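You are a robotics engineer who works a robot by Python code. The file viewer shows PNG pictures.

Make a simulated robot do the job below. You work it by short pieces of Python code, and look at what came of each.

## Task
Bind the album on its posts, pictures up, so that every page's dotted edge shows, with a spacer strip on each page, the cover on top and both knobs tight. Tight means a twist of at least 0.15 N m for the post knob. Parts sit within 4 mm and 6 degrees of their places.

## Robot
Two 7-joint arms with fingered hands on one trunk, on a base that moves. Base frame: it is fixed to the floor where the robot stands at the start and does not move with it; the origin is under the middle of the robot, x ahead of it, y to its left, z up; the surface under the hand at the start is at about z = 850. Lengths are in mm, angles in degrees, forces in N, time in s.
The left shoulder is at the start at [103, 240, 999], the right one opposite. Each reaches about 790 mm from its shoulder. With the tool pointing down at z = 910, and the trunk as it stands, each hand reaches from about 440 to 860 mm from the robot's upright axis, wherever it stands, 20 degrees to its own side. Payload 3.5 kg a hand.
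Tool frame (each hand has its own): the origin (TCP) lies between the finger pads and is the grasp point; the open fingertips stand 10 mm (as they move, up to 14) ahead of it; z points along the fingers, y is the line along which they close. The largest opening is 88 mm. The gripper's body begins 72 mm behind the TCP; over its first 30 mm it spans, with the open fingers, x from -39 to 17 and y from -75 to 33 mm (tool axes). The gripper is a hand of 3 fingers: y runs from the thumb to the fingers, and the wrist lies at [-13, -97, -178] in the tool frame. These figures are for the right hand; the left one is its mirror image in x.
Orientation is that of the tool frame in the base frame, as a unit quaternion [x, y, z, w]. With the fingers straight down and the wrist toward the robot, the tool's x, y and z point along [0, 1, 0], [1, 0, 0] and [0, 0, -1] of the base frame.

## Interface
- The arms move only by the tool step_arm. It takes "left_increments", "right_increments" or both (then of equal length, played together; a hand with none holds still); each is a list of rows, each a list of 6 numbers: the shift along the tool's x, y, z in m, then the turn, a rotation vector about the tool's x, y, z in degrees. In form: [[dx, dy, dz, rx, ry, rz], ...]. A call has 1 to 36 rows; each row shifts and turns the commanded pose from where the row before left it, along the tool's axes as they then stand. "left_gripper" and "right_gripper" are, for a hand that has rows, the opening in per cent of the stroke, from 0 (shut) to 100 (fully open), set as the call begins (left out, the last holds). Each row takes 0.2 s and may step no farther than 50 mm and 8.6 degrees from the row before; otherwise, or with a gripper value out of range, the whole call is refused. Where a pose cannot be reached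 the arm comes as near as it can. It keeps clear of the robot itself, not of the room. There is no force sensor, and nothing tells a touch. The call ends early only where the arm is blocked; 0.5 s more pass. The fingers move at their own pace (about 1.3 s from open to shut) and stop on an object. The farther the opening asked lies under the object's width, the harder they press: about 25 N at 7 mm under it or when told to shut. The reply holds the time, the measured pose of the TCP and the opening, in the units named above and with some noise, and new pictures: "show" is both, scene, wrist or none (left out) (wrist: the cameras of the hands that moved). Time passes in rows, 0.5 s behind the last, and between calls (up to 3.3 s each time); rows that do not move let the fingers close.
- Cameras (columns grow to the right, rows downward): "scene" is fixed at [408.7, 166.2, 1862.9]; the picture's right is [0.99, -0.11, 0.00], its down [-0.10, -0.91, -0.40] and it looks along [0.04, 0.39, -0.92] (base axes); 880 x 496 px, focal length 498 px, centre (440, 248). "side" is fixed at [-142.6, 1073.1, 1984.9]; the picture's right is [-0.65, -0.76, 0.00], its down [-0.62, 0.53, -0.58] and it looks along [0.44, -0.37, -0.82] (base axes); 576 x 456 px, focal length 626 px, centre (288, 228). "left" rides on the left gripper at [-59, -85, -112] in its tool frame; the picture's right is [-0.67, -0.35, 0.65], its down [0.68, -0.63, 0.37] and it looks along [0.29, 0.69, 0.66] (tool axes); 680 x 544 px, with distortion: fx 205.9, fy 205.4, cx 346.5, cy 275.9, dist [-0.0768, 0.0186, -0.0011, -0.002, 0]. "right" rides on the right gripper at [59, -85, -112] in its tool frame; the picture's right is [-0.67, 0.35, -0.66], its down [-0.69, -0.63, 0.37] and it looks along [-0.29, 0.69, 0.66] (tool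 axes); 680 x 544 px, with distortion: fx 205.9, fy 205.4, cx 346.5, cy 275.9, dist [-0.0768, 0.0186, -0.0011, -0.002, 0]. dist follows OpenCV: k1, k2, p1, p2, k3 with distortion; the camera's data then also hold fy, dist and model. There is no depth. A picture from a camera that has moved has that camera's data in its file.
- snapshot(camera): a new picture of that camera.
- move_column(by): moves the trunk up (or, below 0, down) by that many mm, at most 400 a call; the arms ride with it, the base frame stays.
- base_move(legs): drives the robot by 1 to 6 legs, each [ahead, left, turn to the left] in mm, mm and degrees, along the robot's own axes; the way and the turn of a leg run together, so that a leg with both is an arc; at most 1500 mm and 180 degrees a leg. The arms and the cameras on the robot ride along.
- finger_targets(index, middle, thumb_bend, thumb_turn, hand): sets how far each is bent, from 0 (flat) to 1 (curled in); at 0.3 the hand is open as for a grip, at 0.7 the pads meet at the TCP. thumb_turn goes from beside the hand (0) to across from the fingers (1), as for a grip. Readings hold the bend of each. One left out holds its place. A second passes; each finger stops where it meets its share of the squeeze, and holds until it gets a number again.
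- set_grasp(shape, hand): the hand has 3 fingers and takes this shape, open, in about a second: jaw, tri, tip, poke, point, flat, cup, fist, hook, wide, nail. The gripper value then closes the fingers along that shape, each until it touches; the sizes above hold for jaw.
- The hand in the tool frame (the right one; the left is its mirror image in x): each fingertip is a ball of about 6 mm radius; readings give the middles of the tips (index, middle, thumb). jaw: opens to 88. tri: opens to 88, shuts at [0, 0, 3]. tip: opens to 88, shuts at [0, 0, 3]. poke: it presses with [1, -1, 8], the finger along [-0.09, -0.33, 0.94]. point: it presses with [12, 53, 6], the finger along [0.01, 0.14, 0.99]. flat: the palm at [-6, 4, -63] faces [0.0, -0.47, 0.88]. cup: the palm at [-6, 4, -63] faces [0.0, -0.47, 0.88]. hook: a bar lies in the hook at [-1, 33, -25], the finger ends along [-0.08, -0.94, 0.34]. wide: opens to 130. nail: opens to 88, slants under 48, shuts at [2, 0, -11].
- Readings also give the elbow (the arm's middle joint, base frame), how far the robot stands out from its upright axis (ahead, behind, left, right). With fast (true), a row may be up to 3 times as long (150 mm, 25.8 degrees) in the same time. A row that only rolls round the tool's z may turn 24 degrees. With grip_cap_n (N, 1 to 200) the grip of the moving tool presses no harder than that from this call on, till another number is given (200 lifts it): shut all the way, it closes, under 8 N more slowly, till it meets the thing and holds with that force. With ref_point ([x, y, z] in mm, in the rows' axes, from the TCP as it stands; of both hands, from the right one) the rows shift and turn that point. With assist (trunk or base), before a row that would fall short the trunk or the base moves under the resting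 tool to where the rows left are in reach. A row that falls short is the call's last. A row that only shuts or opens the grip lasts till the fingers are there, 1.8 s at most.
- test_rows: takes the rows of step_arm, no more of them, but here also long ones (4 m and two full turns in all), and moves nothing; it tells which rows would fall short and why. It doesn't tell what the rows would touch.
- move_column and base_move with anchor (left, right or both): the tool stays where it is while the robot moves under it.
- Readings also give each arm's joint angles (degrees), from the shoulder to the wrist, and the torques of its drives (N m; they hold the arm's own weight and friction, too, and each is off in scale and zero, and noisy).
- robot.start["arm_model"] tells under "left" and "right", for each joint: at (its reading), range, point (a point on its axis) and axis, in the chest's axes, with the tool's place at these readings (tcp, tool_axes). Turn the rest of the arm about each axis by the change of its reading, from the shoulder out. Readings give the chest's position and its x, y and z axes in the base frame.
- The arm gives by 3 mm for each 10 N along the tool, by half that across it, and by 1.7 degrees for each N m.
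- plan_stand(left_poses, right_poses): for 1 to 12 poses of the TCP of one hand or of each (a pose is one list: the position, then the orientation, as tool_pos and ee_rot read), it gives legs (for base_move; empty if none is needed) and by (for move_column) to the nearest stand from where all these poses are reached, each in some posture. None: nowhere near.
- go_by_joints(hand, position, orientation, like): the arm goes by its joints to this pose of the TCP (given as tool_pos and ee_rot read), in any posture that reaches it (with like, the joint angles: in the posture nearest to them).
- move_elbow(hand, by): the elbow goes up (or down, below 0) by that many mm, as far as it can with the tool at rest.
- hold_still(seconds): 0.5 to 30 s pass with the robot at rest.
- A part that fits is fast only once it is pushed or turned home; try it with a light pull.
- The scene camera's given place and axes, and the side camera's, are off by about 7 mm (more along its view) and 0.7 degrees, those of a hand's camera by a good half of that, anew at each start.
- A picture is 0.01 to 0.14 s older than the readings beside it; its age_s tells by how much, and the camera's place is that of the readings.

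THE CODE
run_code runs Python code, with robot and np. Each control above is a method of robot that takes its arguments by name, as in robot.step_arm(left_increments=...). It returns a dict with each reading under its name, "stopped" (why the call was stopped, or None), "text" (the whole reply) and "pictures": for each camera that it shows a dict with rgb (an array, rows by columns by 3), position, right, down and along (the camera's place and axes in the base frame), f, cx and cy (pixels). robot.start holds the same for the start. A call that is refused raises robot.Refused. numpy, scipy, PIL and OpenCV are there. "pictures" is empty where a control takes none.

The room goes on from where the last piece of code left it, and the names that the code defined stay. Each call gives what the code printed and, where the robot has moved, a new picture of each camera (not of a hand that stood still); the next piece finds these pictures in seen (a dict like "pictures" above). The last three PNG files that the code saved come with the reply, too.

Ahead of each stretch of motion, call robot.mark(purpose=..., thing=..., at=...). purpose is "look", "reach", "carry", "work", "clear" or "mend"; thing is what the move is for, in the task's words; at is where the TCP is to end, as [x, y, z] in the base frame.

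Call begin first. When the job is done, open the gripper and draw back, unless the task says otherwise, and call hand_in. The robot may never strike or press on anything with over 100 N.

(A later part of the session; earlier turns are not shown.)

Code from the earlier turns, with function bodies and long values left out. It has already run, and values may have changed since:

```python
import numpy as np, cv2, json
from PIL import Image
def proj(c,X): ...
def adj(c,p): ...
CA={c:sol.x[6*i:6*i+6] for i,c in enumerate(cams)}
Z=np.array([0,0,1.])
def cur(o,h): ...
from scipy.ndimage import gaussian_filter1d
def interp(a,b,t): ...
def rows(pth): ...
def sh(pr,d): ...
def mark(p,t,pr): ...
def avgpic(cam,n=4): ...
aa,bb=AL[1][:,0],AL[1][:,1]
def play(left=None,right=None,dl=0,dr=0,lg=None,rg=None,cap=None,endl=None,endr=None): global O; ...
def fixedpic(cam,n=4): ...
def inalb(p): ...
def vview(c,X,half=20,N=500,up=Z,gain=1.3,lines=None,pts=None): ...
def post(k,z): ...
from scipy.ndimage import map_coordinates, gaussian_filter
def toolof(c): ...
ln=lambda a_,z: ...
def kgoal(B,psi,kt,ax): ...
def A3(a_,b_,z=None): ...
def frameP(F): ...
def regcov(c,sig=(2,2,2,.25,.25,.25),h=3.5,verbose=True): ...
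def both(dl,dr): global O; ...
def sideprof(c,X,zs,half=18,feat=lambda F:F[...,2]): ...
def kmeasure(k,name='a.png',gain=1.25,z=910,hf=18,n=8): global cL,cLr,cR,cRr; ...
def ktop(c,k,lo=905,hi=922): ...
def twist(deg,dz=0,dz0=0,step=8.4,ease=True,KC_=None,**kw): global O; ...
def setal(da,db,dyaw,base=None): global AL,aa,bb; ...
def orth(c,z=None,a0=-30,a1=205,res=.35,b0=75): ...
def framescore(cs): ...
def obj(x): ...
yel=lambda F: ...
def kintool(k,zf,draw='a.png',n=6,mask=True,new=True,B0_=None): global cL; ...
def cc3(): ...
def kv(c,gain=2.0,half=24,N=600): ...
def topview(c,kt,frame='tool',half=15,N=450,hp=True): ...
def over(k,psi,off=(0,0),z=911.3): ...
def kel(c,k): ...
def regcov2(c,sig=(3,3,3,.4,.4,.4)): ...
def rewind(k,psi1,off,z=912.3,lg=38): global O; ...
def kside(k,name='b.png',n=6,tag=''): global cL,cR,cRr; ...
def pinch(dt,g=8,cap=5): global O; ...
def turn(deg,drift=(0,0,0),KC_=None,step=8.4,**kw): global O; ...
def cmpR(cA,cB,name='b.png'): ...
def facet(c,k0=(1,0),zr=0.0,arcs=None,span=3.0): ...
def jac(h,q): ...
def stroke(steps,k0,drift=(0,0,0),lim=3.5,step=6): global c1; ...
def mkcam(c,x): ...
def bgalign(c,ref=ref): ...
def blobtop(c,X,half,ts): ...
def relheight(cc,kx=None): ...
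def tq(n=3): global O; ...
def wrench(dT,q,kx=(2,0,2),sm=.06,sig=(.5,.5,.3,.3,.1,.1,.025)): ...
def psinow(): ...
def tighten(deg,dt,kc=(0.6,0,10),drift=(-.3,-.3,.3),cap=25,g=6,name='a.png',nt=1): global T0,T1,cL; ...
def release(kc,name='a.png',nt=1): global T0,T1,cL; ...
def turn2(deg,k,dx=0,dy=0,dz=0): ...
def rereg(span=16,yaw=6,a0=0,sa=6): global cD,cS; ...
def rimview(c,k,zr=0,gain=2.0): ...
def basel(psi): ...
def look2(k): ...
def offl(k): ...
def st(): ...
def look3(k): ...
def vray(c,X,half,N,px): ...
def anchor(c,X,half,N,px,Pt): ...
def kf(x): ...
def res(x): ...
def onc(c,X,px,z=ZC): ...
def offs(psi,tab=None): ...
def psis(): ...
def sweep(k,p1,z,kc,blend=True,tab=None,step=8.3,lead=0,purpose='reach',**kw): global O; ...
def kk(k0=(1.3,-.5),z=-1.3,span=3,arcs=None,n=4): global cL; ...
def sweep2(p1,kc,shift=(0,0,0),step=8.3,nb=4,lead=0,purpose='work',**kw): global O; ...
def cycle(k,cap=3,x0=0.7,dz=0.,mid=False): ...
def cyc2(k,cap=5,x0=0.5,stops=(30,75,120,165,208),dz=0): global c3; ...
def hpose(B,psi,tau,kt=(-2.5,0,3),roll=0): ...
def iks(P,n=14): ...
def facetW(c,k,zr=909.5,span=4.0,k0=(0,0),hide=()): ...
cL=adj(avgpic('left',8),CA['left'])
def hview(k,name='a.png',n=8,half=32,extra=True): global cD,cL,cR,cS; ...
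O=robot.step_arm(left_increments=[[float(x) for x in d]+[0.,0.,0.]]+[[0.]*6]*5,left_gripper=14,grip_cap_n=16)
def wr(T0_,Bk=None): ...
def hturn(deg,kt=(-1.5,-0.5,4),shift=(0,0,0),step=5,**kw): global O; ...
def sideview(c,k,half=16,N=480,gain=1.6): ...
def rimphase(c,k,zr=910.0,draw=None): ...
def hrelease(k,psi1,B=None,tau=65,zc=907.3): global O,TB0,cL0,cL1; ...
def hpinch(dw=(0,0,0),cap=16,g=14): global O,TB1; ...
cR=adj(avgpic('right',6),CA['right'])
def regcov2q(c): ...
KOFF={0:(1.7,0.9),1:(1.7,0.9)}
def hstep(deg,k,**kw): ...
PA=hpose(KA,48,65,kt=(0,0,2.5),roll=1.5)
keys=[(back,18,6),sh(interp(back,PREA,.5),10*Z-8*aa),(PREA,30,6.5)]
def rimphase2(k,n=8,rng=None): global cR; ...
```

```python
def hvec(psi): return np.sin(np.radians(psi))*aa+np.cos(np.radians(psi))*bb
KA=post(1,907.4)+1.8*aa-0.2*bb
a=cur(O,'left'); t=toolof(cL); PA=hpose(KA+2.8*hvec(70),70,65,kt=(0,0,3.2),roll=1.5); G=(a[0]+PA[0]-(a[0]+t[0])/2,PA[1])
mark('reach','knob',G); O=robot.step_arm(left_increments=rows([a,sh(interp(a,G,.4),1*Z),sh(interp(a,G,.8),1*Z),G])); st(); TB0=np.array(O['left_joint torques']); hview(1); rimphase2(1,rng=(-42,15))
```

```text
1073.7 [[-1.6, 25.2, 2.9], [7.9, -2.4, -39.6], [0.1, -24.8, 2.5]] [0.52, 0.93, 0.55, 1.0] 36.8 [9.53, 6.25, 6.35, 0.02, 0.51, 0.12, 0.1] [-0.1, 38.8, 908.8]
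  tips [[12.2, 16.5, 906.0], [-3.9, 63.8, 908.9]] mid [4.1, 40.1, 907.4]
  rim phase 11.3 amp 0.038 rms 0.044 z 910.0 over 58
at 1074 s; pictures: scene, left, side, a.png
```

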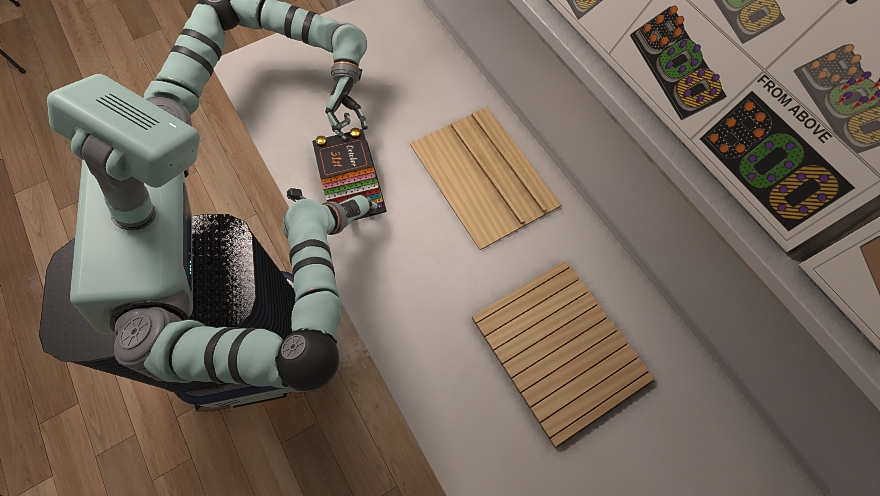

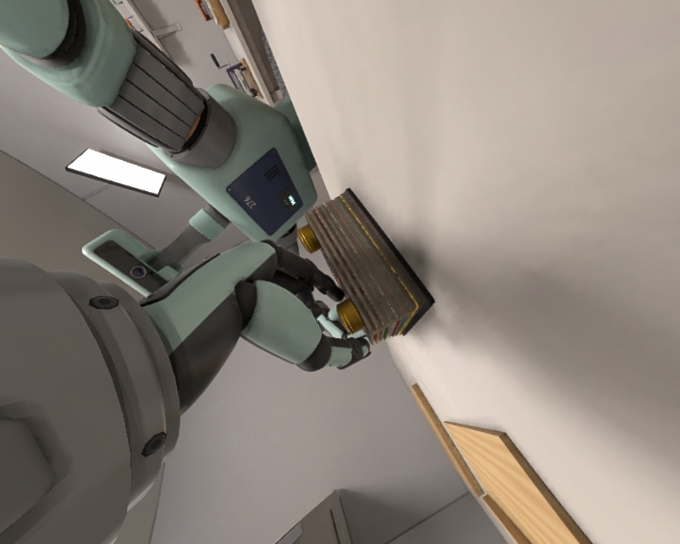

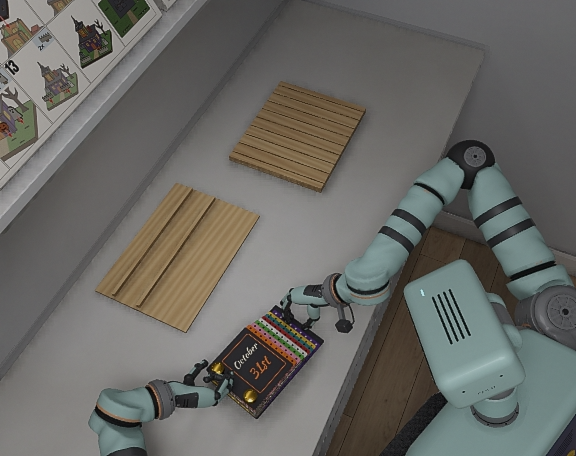

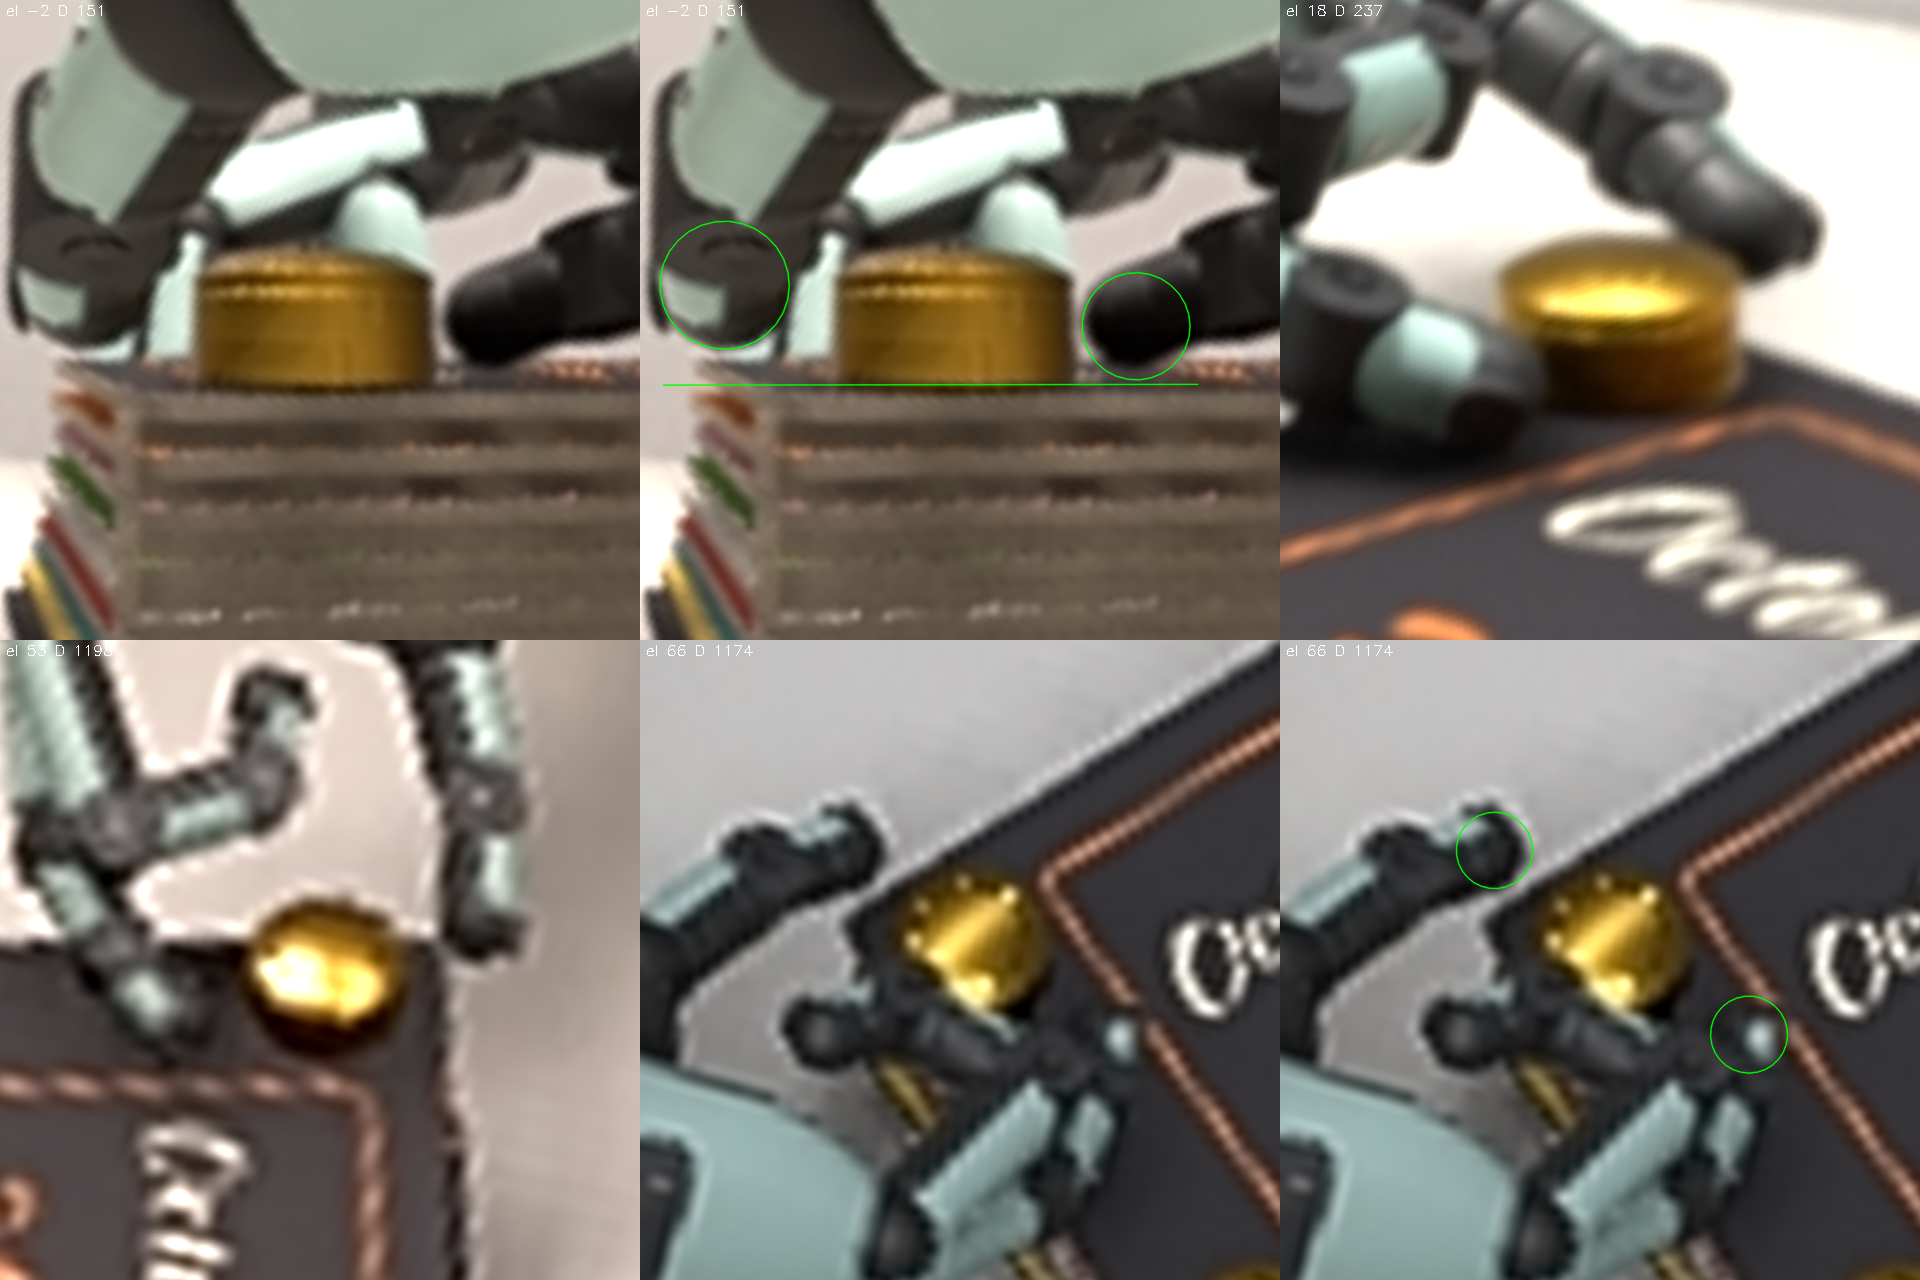

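```python
hpinch(-1.0*Z,cap=30,g=10); hview(1); PH=[rimphase2(1,rng=(-42,15))]
```

```text
1077.6 [[-0.6, 18.9, 3.5], [7.2, -5.2, -42.3], [-1.4, -15.4, 4.3]] [0.57, 0.96, 0.63, 1.0] 17.8 [8.71, 5.92, 5.92, 0.91, 0.45, 0.6, 0.13] [0.0, 39.4, 908.0]
  hand pushes: along -1.1 y 2.6 up -0.5 | cw twist 0.078 dT [-0.82 -0.33 -0.43  0.89 -0.06  0.48  0.03] resid [-0.38 -0.05 -0.02 -0.07  0.02  0.   -0.  ]
  tips [[9.7, 22.5, 905.5], [-1.2, 55.0, 905.2]] mid [4.3, 38.8, 905.4]
  rim phase 8.9 amp 0.056 rms 0.048 z 910.25 over 58
at 1078 s; pictures: scene, left, side, a.png
```

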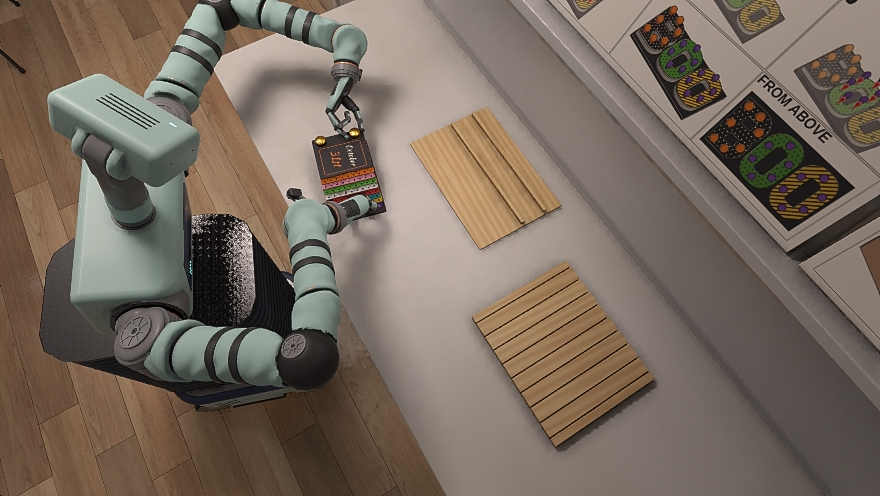

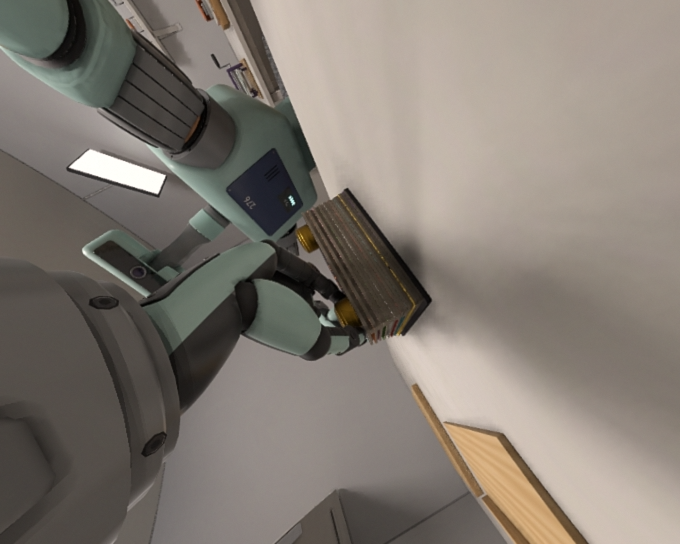

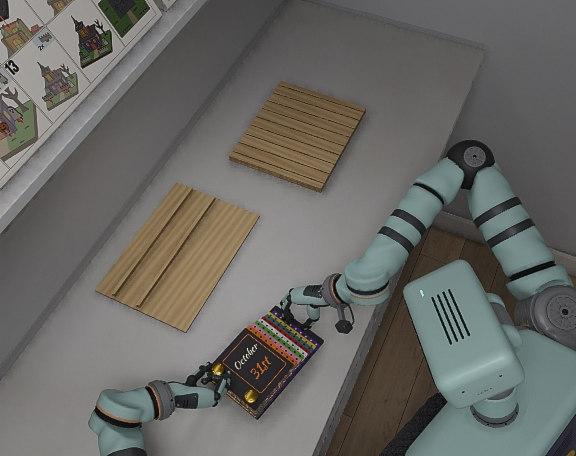

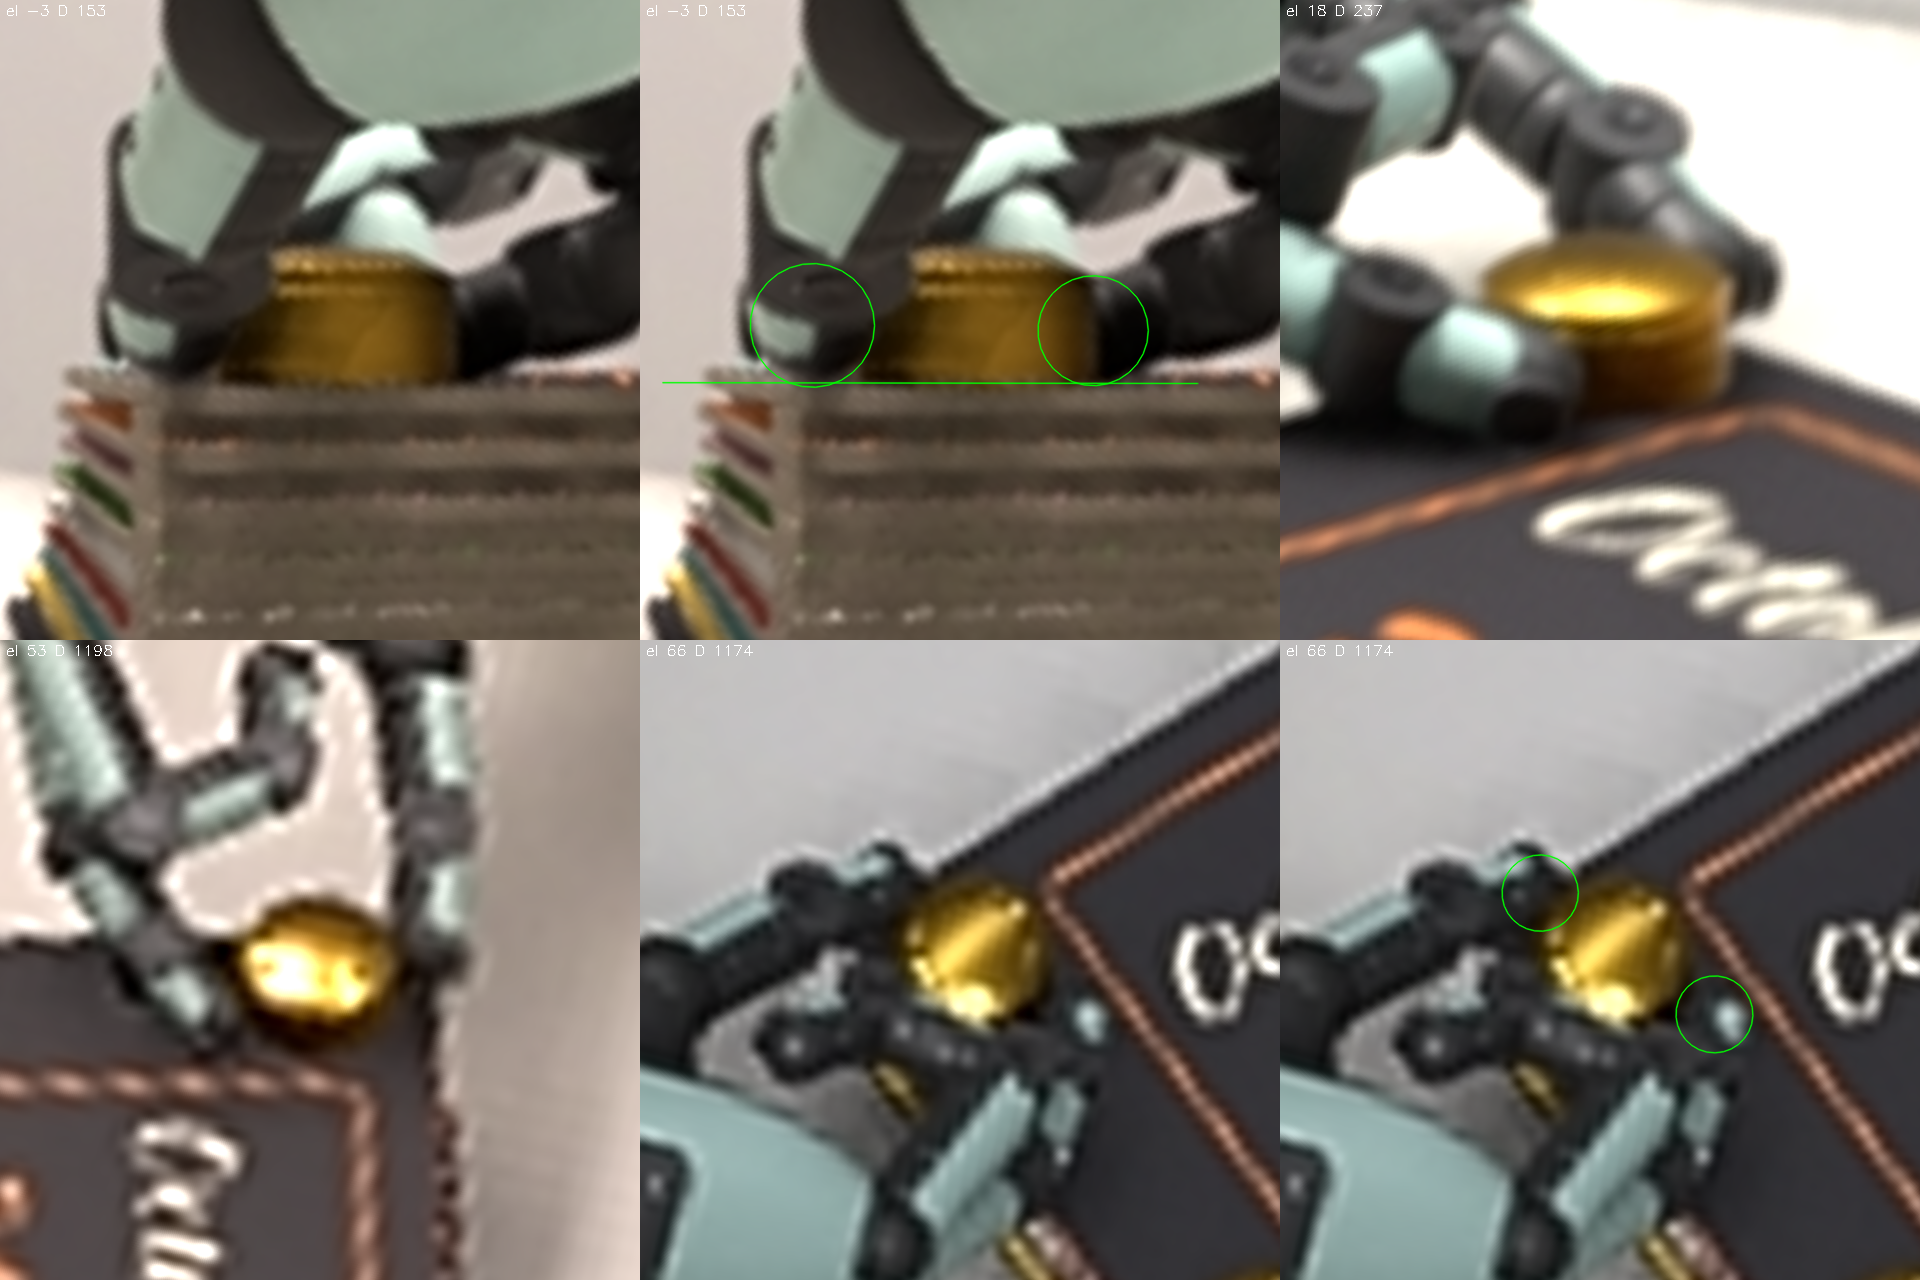

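```python
def hstep(deg,k,deep=0,rng=None,**kw):
    tp=np.array(O['left_fingertips']); hturn(deg,kt=(tp[0]+tp[2])/2-np.array([.42,0,.9])*deep,**kw); ph=rimphase2(k,rng=rng); d=(ph-PH[-1]+7)%30-7; PH.append(PH[-1]+d); tp=np.array(O['left_fingertips'])
    print(f'  knob moved {d:.1f} of {deg}; tips apart {np.linalg.norm(tp[0]-tp[2]):.1f}'); x=wr(TB0); return d,x[:3]@hvec(psinow())
for j in range(2):
    d,al=hstep(11,1,deep=2,rng=(-42,20))
    if abs(al)>7: break
hview(1)
```

```text
None psi 81.4
1078.7 [[-0.5, 17.5, 3.7], [6.2, -3.3, -49.7], [-2.0, -14.2, 3.6]] [0.58, 1.0, 0.63, 1.0] 15.2 [11.85, 5.03, 7.17, 0.55, 0.98, 0.49, -0.01] [-1.1, 40.0, 908.0]
  rim phase 25.4 amp 0.008 rms 0.046 z 910.0 over 63
  knob moved 16.6 of 11; tips apart 31.7
  hand pushes: along 1.7 y 0.9 up 2.2 | cw twist 0.163 dT [ 2.32 -1.22  0.82  0.53  0.47  0.37 -0.11] resid [ 1.28 -0.58 -0.05 -0.15 -0.06  0.03  0.01]
None psi 92.4
1079.8 [[-0.5, 17.5, 3.7], [7.0, -2.0, -49.4], [-2.0, -14.2, 3.6]] [0.57, 1.0, 0.63, 1.0] 15.1 [12.57, 3.99, 6.21, 0.63, 0.84, 0.71, 0.01] [-1.3, 40.2, 907.9]
  rim phase 17.9 amp 0.094 rms 0.060 z 909.75 over 63
  knob moved 22.5 of 11; tips apart 31.7
  hand pushes: along 1.7 y 2.1 up 1.4 | cw twist 0.25 dT [ 3.04 -2.26 -0.14  0.61  0.33  0.59 -0.09] resid [ 2.45 -1.39 -0.58 -0.52 -0.07  0.08  0.01]
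  tips [[2.6, 23.1, 905.2], [3.2, 54.8, 904.8]] mid [2.9, 39.0, 905.0]
at 1080 s; pictures: scene, left, side, a.png
```

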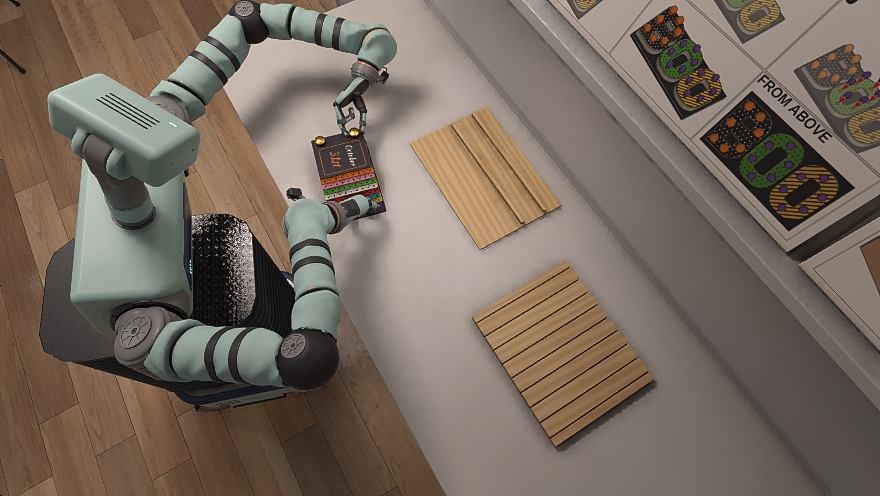

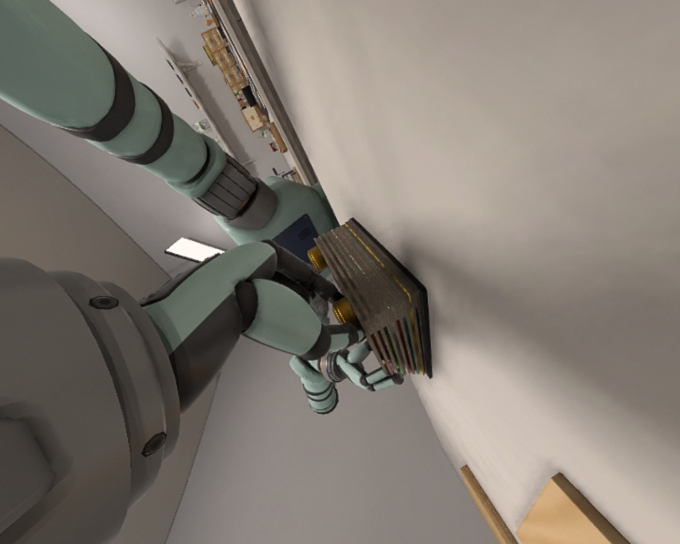

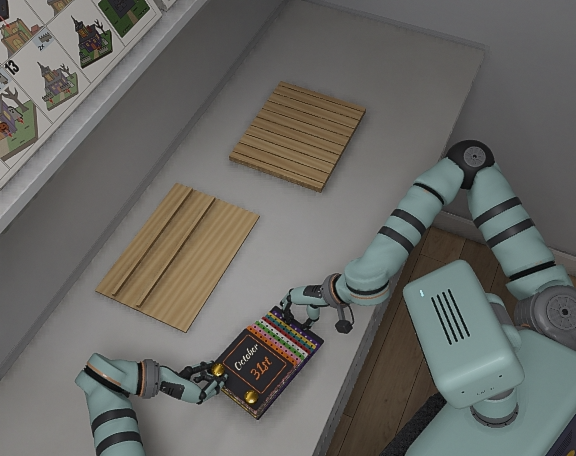

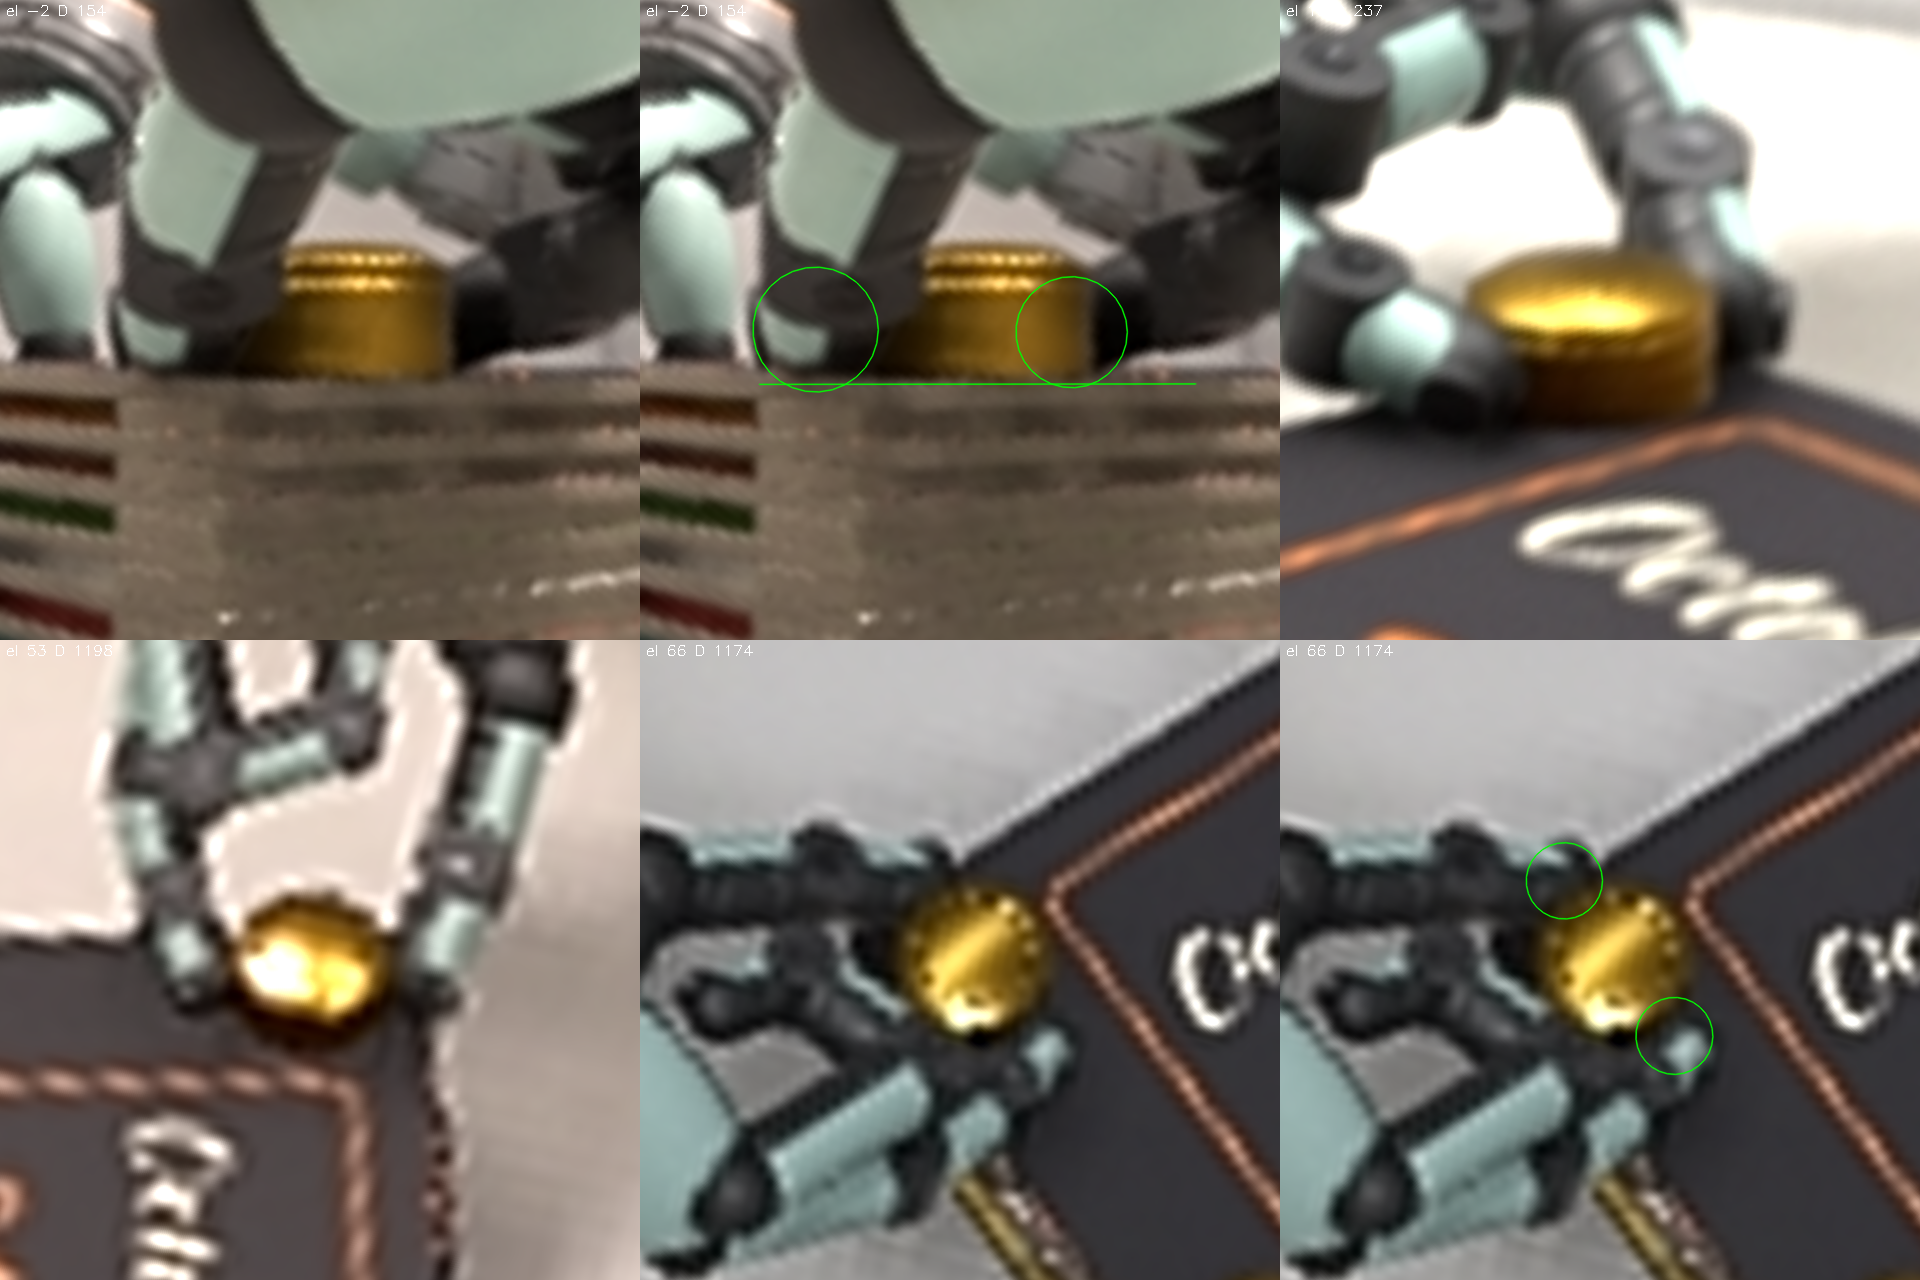

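```python
def glint(c,k,draw=False):
    G=c['rgb'].astype(np.float32); Yl=G[...,0]+G[...,1]-2*G[...,2]; th=np.radians(np.arange(0,360,3.)); u_=np.cos(th)[:,None]*aa-np.sin(th)[:,None]*bb
    def ringv(I,X,r): px=proj(c,X+r*u_); return map_coordinates(I,[px[:,1],px[:,0]],order=3)
    w=c['position']-post(k,911); far=(u_@w)/np.linalg.norm(w[:2])<.45
    best=max((np.clip(ringv(Yl,post(k,910.5)+da*aa+db*bb,11.2),0,90)[far].mean()-np.clip(ringv(Yl,post(k,910.5)+da*aa+db*bb,13.4),0,90)[far].mean(),da,db) for da in np.arange(-3,6.1,.3) for db in np.arange(-6,6.1,.3))
    X=post(k,910.5)+best[1]*aa+best[2]*bb; out=[]
    for r,dz in ((8,2),(9,1.6),(10,1.1),(11,.6),(12,0)):
        v=ringv(np.log(G[...,0]+G[...,1]+10),X+dz*Z,r); v=v-gaussian_filter1d(v,5,mode='wrap'); z=(v*np.exp(12j*th)).mean(); out.append((r,round(np.degrees(np.angle(z))/12%30,1),round(abs(z)/v.std(),2)))
    print(k,np.round(best[1:],1),out); return X
cD=fixedpic('side',12); cS=fixedpic('scene',12); ims=[]
for c in (cD,cS):
    for k_ in (0,1): X=glint(c,k_); ims.append(vview(c,X,18,450,gain=1.0))
cL=adj(avgpic('left',16),CA['left']); t=toolof(cL)
Image.fromarray(np.vstack([np.hstack(ims),np.hstack([vview(cL,t[0]+t[1]@np.array([-1,1.5,3]),14,900,gain=2.4),vview(cR,post(1,907),16,900,gain=1.5)])])).save('a.png')
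```

```text
0 [ 0.9 -2.4] [(8, np.float64(23.3), np.float64(0.06)), (9, np.float64(15.4), np.float64(0.08)), (10, np.float64(13.6), np.float64(0.15)), (11, np.float64(8.8), np.float64(0.08)), (12, np.float64(0.0), np.float64(0.21))]
1 [ 0.9 -2.7] [(8, np.float64(23.6), np.float64(0.08)), (9, np.float64(0.1), np.float64(0.12)), (10, np.float64(1.2), np.float64(0.16)), (11, np.float64(21.1), np.float64(0.05)), (12, np.float64(19.1), np.float64(0.14))]
0 [ 3.3 -1.8] [(8, np.float64(7.2), np.float64(0.09)), (9, np.float64(9.3), np.float64(0.07)), (10, np.float64(20.3), np.float64(0.08)), (11, np.float64(24.6), np.float64(0.16)), (12, np.float64(27.5), np.float64(0.2))]
1 [ 3.9 -1.5] [(8, np.float64(28.3), np.float64(0.05)), (9, np.float64(27.7), np.float64(0.1)), (10, np.float64(26.1), np.float64(0.15)), (11, np.float64(25.1), np.float64(0.23)), (12, np.float64(25.7), np.float64(0.29))]
at 1080 s; pictures: a.png
```

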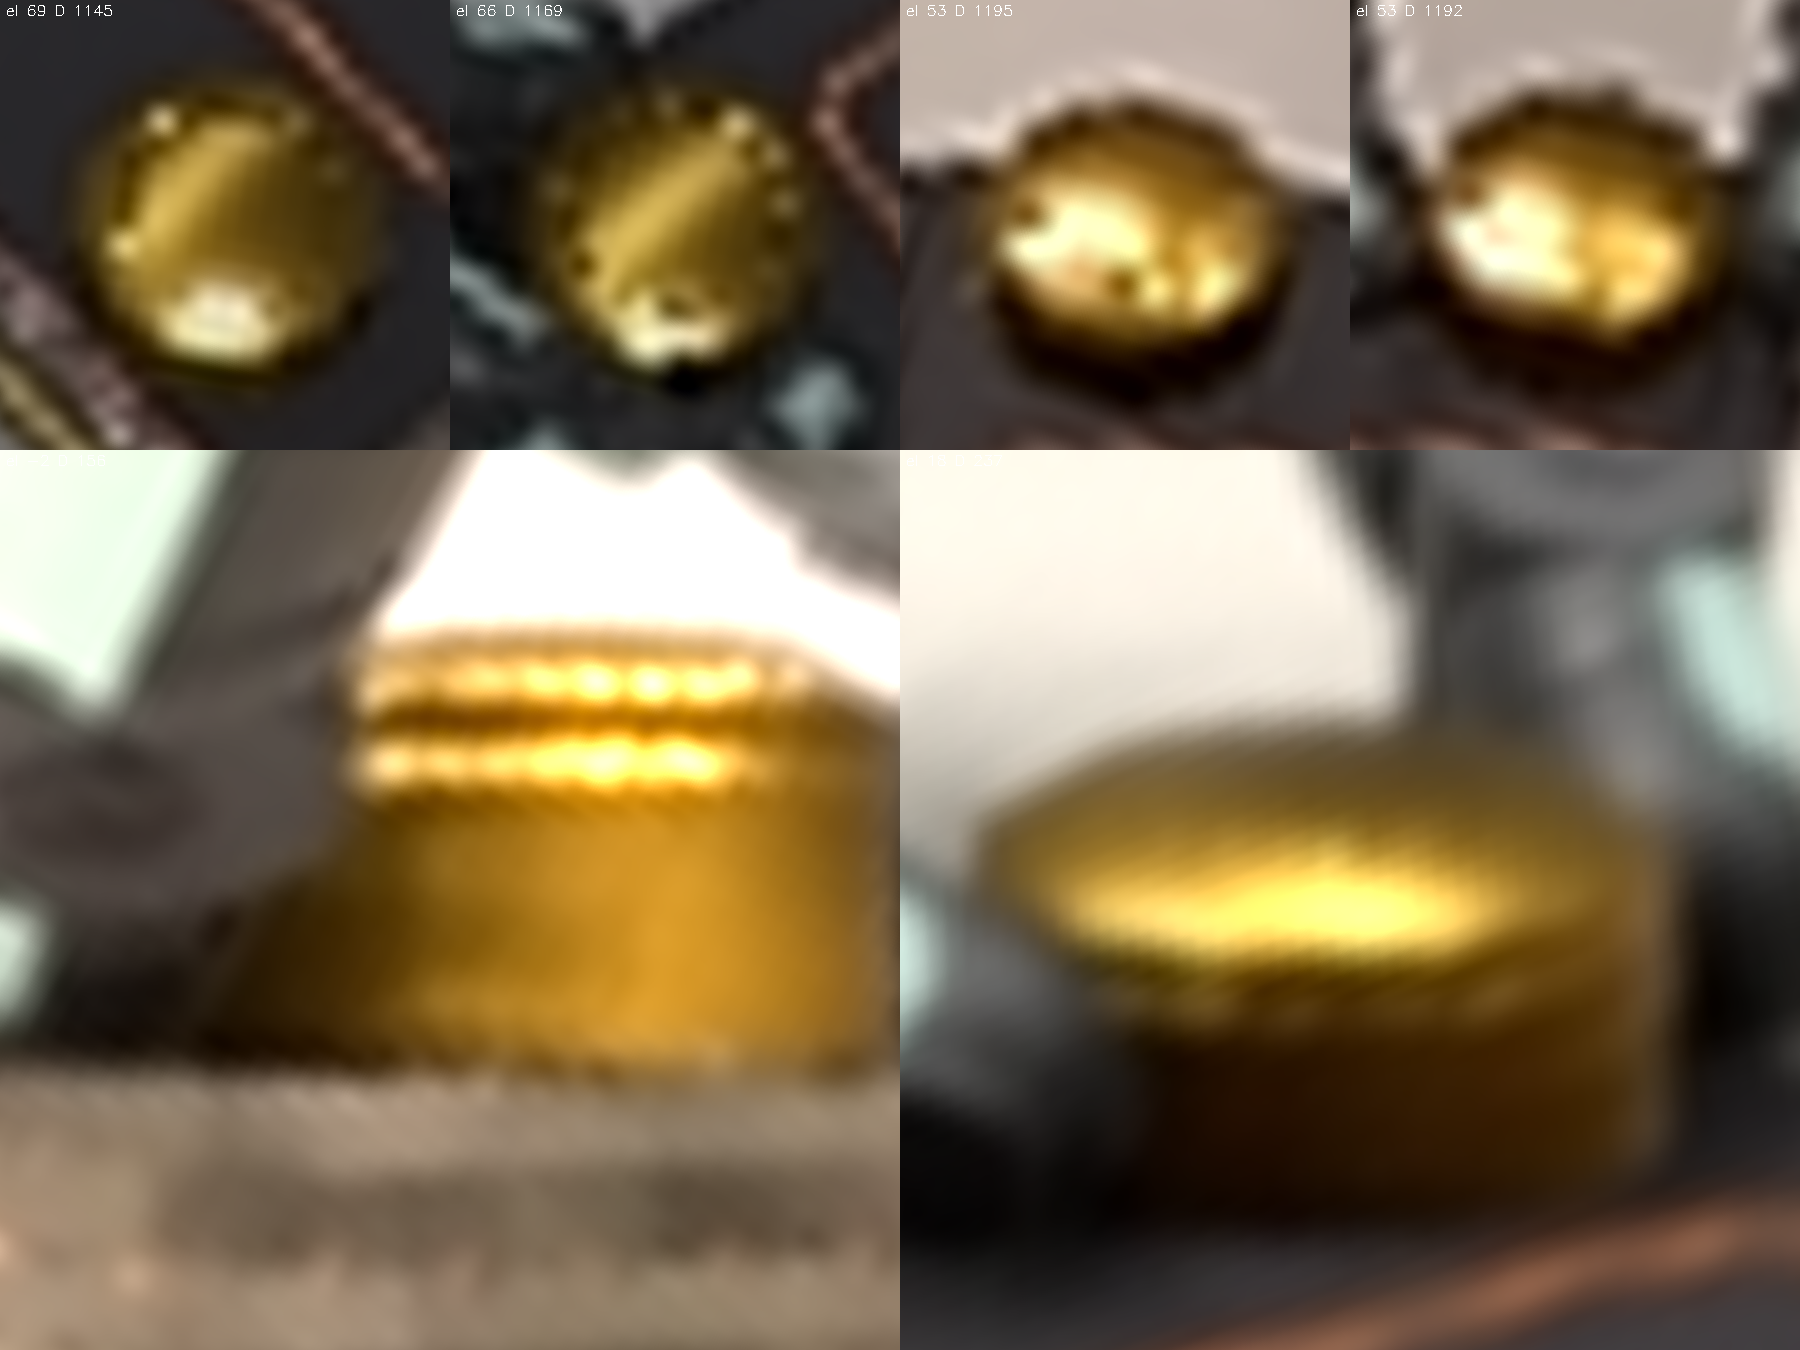

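```python
def kedge(n=6):
    """knob's right outline in the left camera, in mm across the view at the TCP"""
    c=adj(avgpic('left',n),CA['left']); t=toolof(c); v=vview(c,t[0]+t[1]@np.array([-1,1.5,3]),20,800,gain=1.0).astype(np.float32); Yl=(v[...,0]+v[...,1]-2*v[...,2])[400:450].mean(0)
    g=gaussian_filter1d(np.gradient(Yl),4); j=480+g[480:780].argmin(); return round((j-400)/20,2),c
T1=np.array(O['left_joint torques']); e0,c_=kedge(); print('edge',e0); ims=[c_]; hd=hvec(psinow()); a0=cur(O,'left'); mark('work','knob',sh(a0,8*hd)); pushed=0
for j in range(3):
    a=cur(O,'left'); O=robot.step_arm(left_increments=rows([a,sh(a,1.5*hd),sh(a,3*hd)])); pushed+=3; st(); x=wr(TB0); e,c_=kedge(); ims.append(c_); print('pushed',pushed,'edge',e,'moved',((cur(O,'left')[0]-a0[0])@hd).round(1))
    if x[:3]@hd>15.5 or abs(e-e0)>1.6: break
Image.fromarray(np.hstack([sideview(c,1,half=26,N=480) for c in ims])).save('b.png'); hview(1)
```

```text
edge 13.4
1080.7 [[-0.5, 17.5, 3.7], [7.0, -2.0, -49.4], [-1.2, -13.6, 3.1]] [0.58, 1.0, 0.63, 1.0] 15.1 [12.99, 2.11, 6.8, 2.1, 1.4, 0.56, -0.01] [-0.7, 40.1, 907.8]
  hand pushes: along 8.3 y 3.1 up 0.8 | cw twist -0.017 dT [ 3.46 -4.14  0.45  2.08  0.89  0.44 -0.11] resid [ 2.4  -0.93 -0.37 -0.22 -0.08  0.05  0.01]
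pushed 3 edge 13.5 moved 0.6
1081.2 [[-0.5, 17.5, 3.7], [7.0, -2.0, -49.4], [-1.2, -13.6, 3.1]] [0.58, 1.0, 0.63, 1.0] 15.1 [13.55, 0.07, 7.71, 3.15, 2.04, 0.46, -0.15] [-1.1, 41.1, 907.0]
  hand pushes: along 14.3 y 2.8 up 1.3 | cw twist -0.024 dT [ 4.02 -6.18  1.36  3.13  1.53  0.34 -0.25] resid [ 2.01 -0.78 -0.21 -0.15 -0.08  0.04  0.01]
pushed 6 edge 14.15 moved 0.1
1082.0 [[-0.5, 17.5, 3.7], [7.0, -2.0, -49.4], [-1.1, -15.0, 3.0]] [0.58, 1.0, 0.63, 1.0] 15.5 [13.53, -1.69, 7.44, 3.51, 2.08, 0.36, -0.14] [3.1, 40.6, 907.5]
  hand pushes: along 17.2 y 3.4 up -0.0 | cw twist -0.08 dT [ 4.   -7.94  1.09  3.49  1.57  0.24 -0.24] resid [ 2.2  -1.32 -0.28 -0.42 -0.09  0.07  0.01]
pushed 9 edge 14.45 moved 4.3
  tips [[6.6, 24.6, 904.7], [7.1, 57.1, 905.5]] mid [6.8, 40.9, 905.1]
at 1082 s; pictures: scene, left, side, b.png, a.png
```

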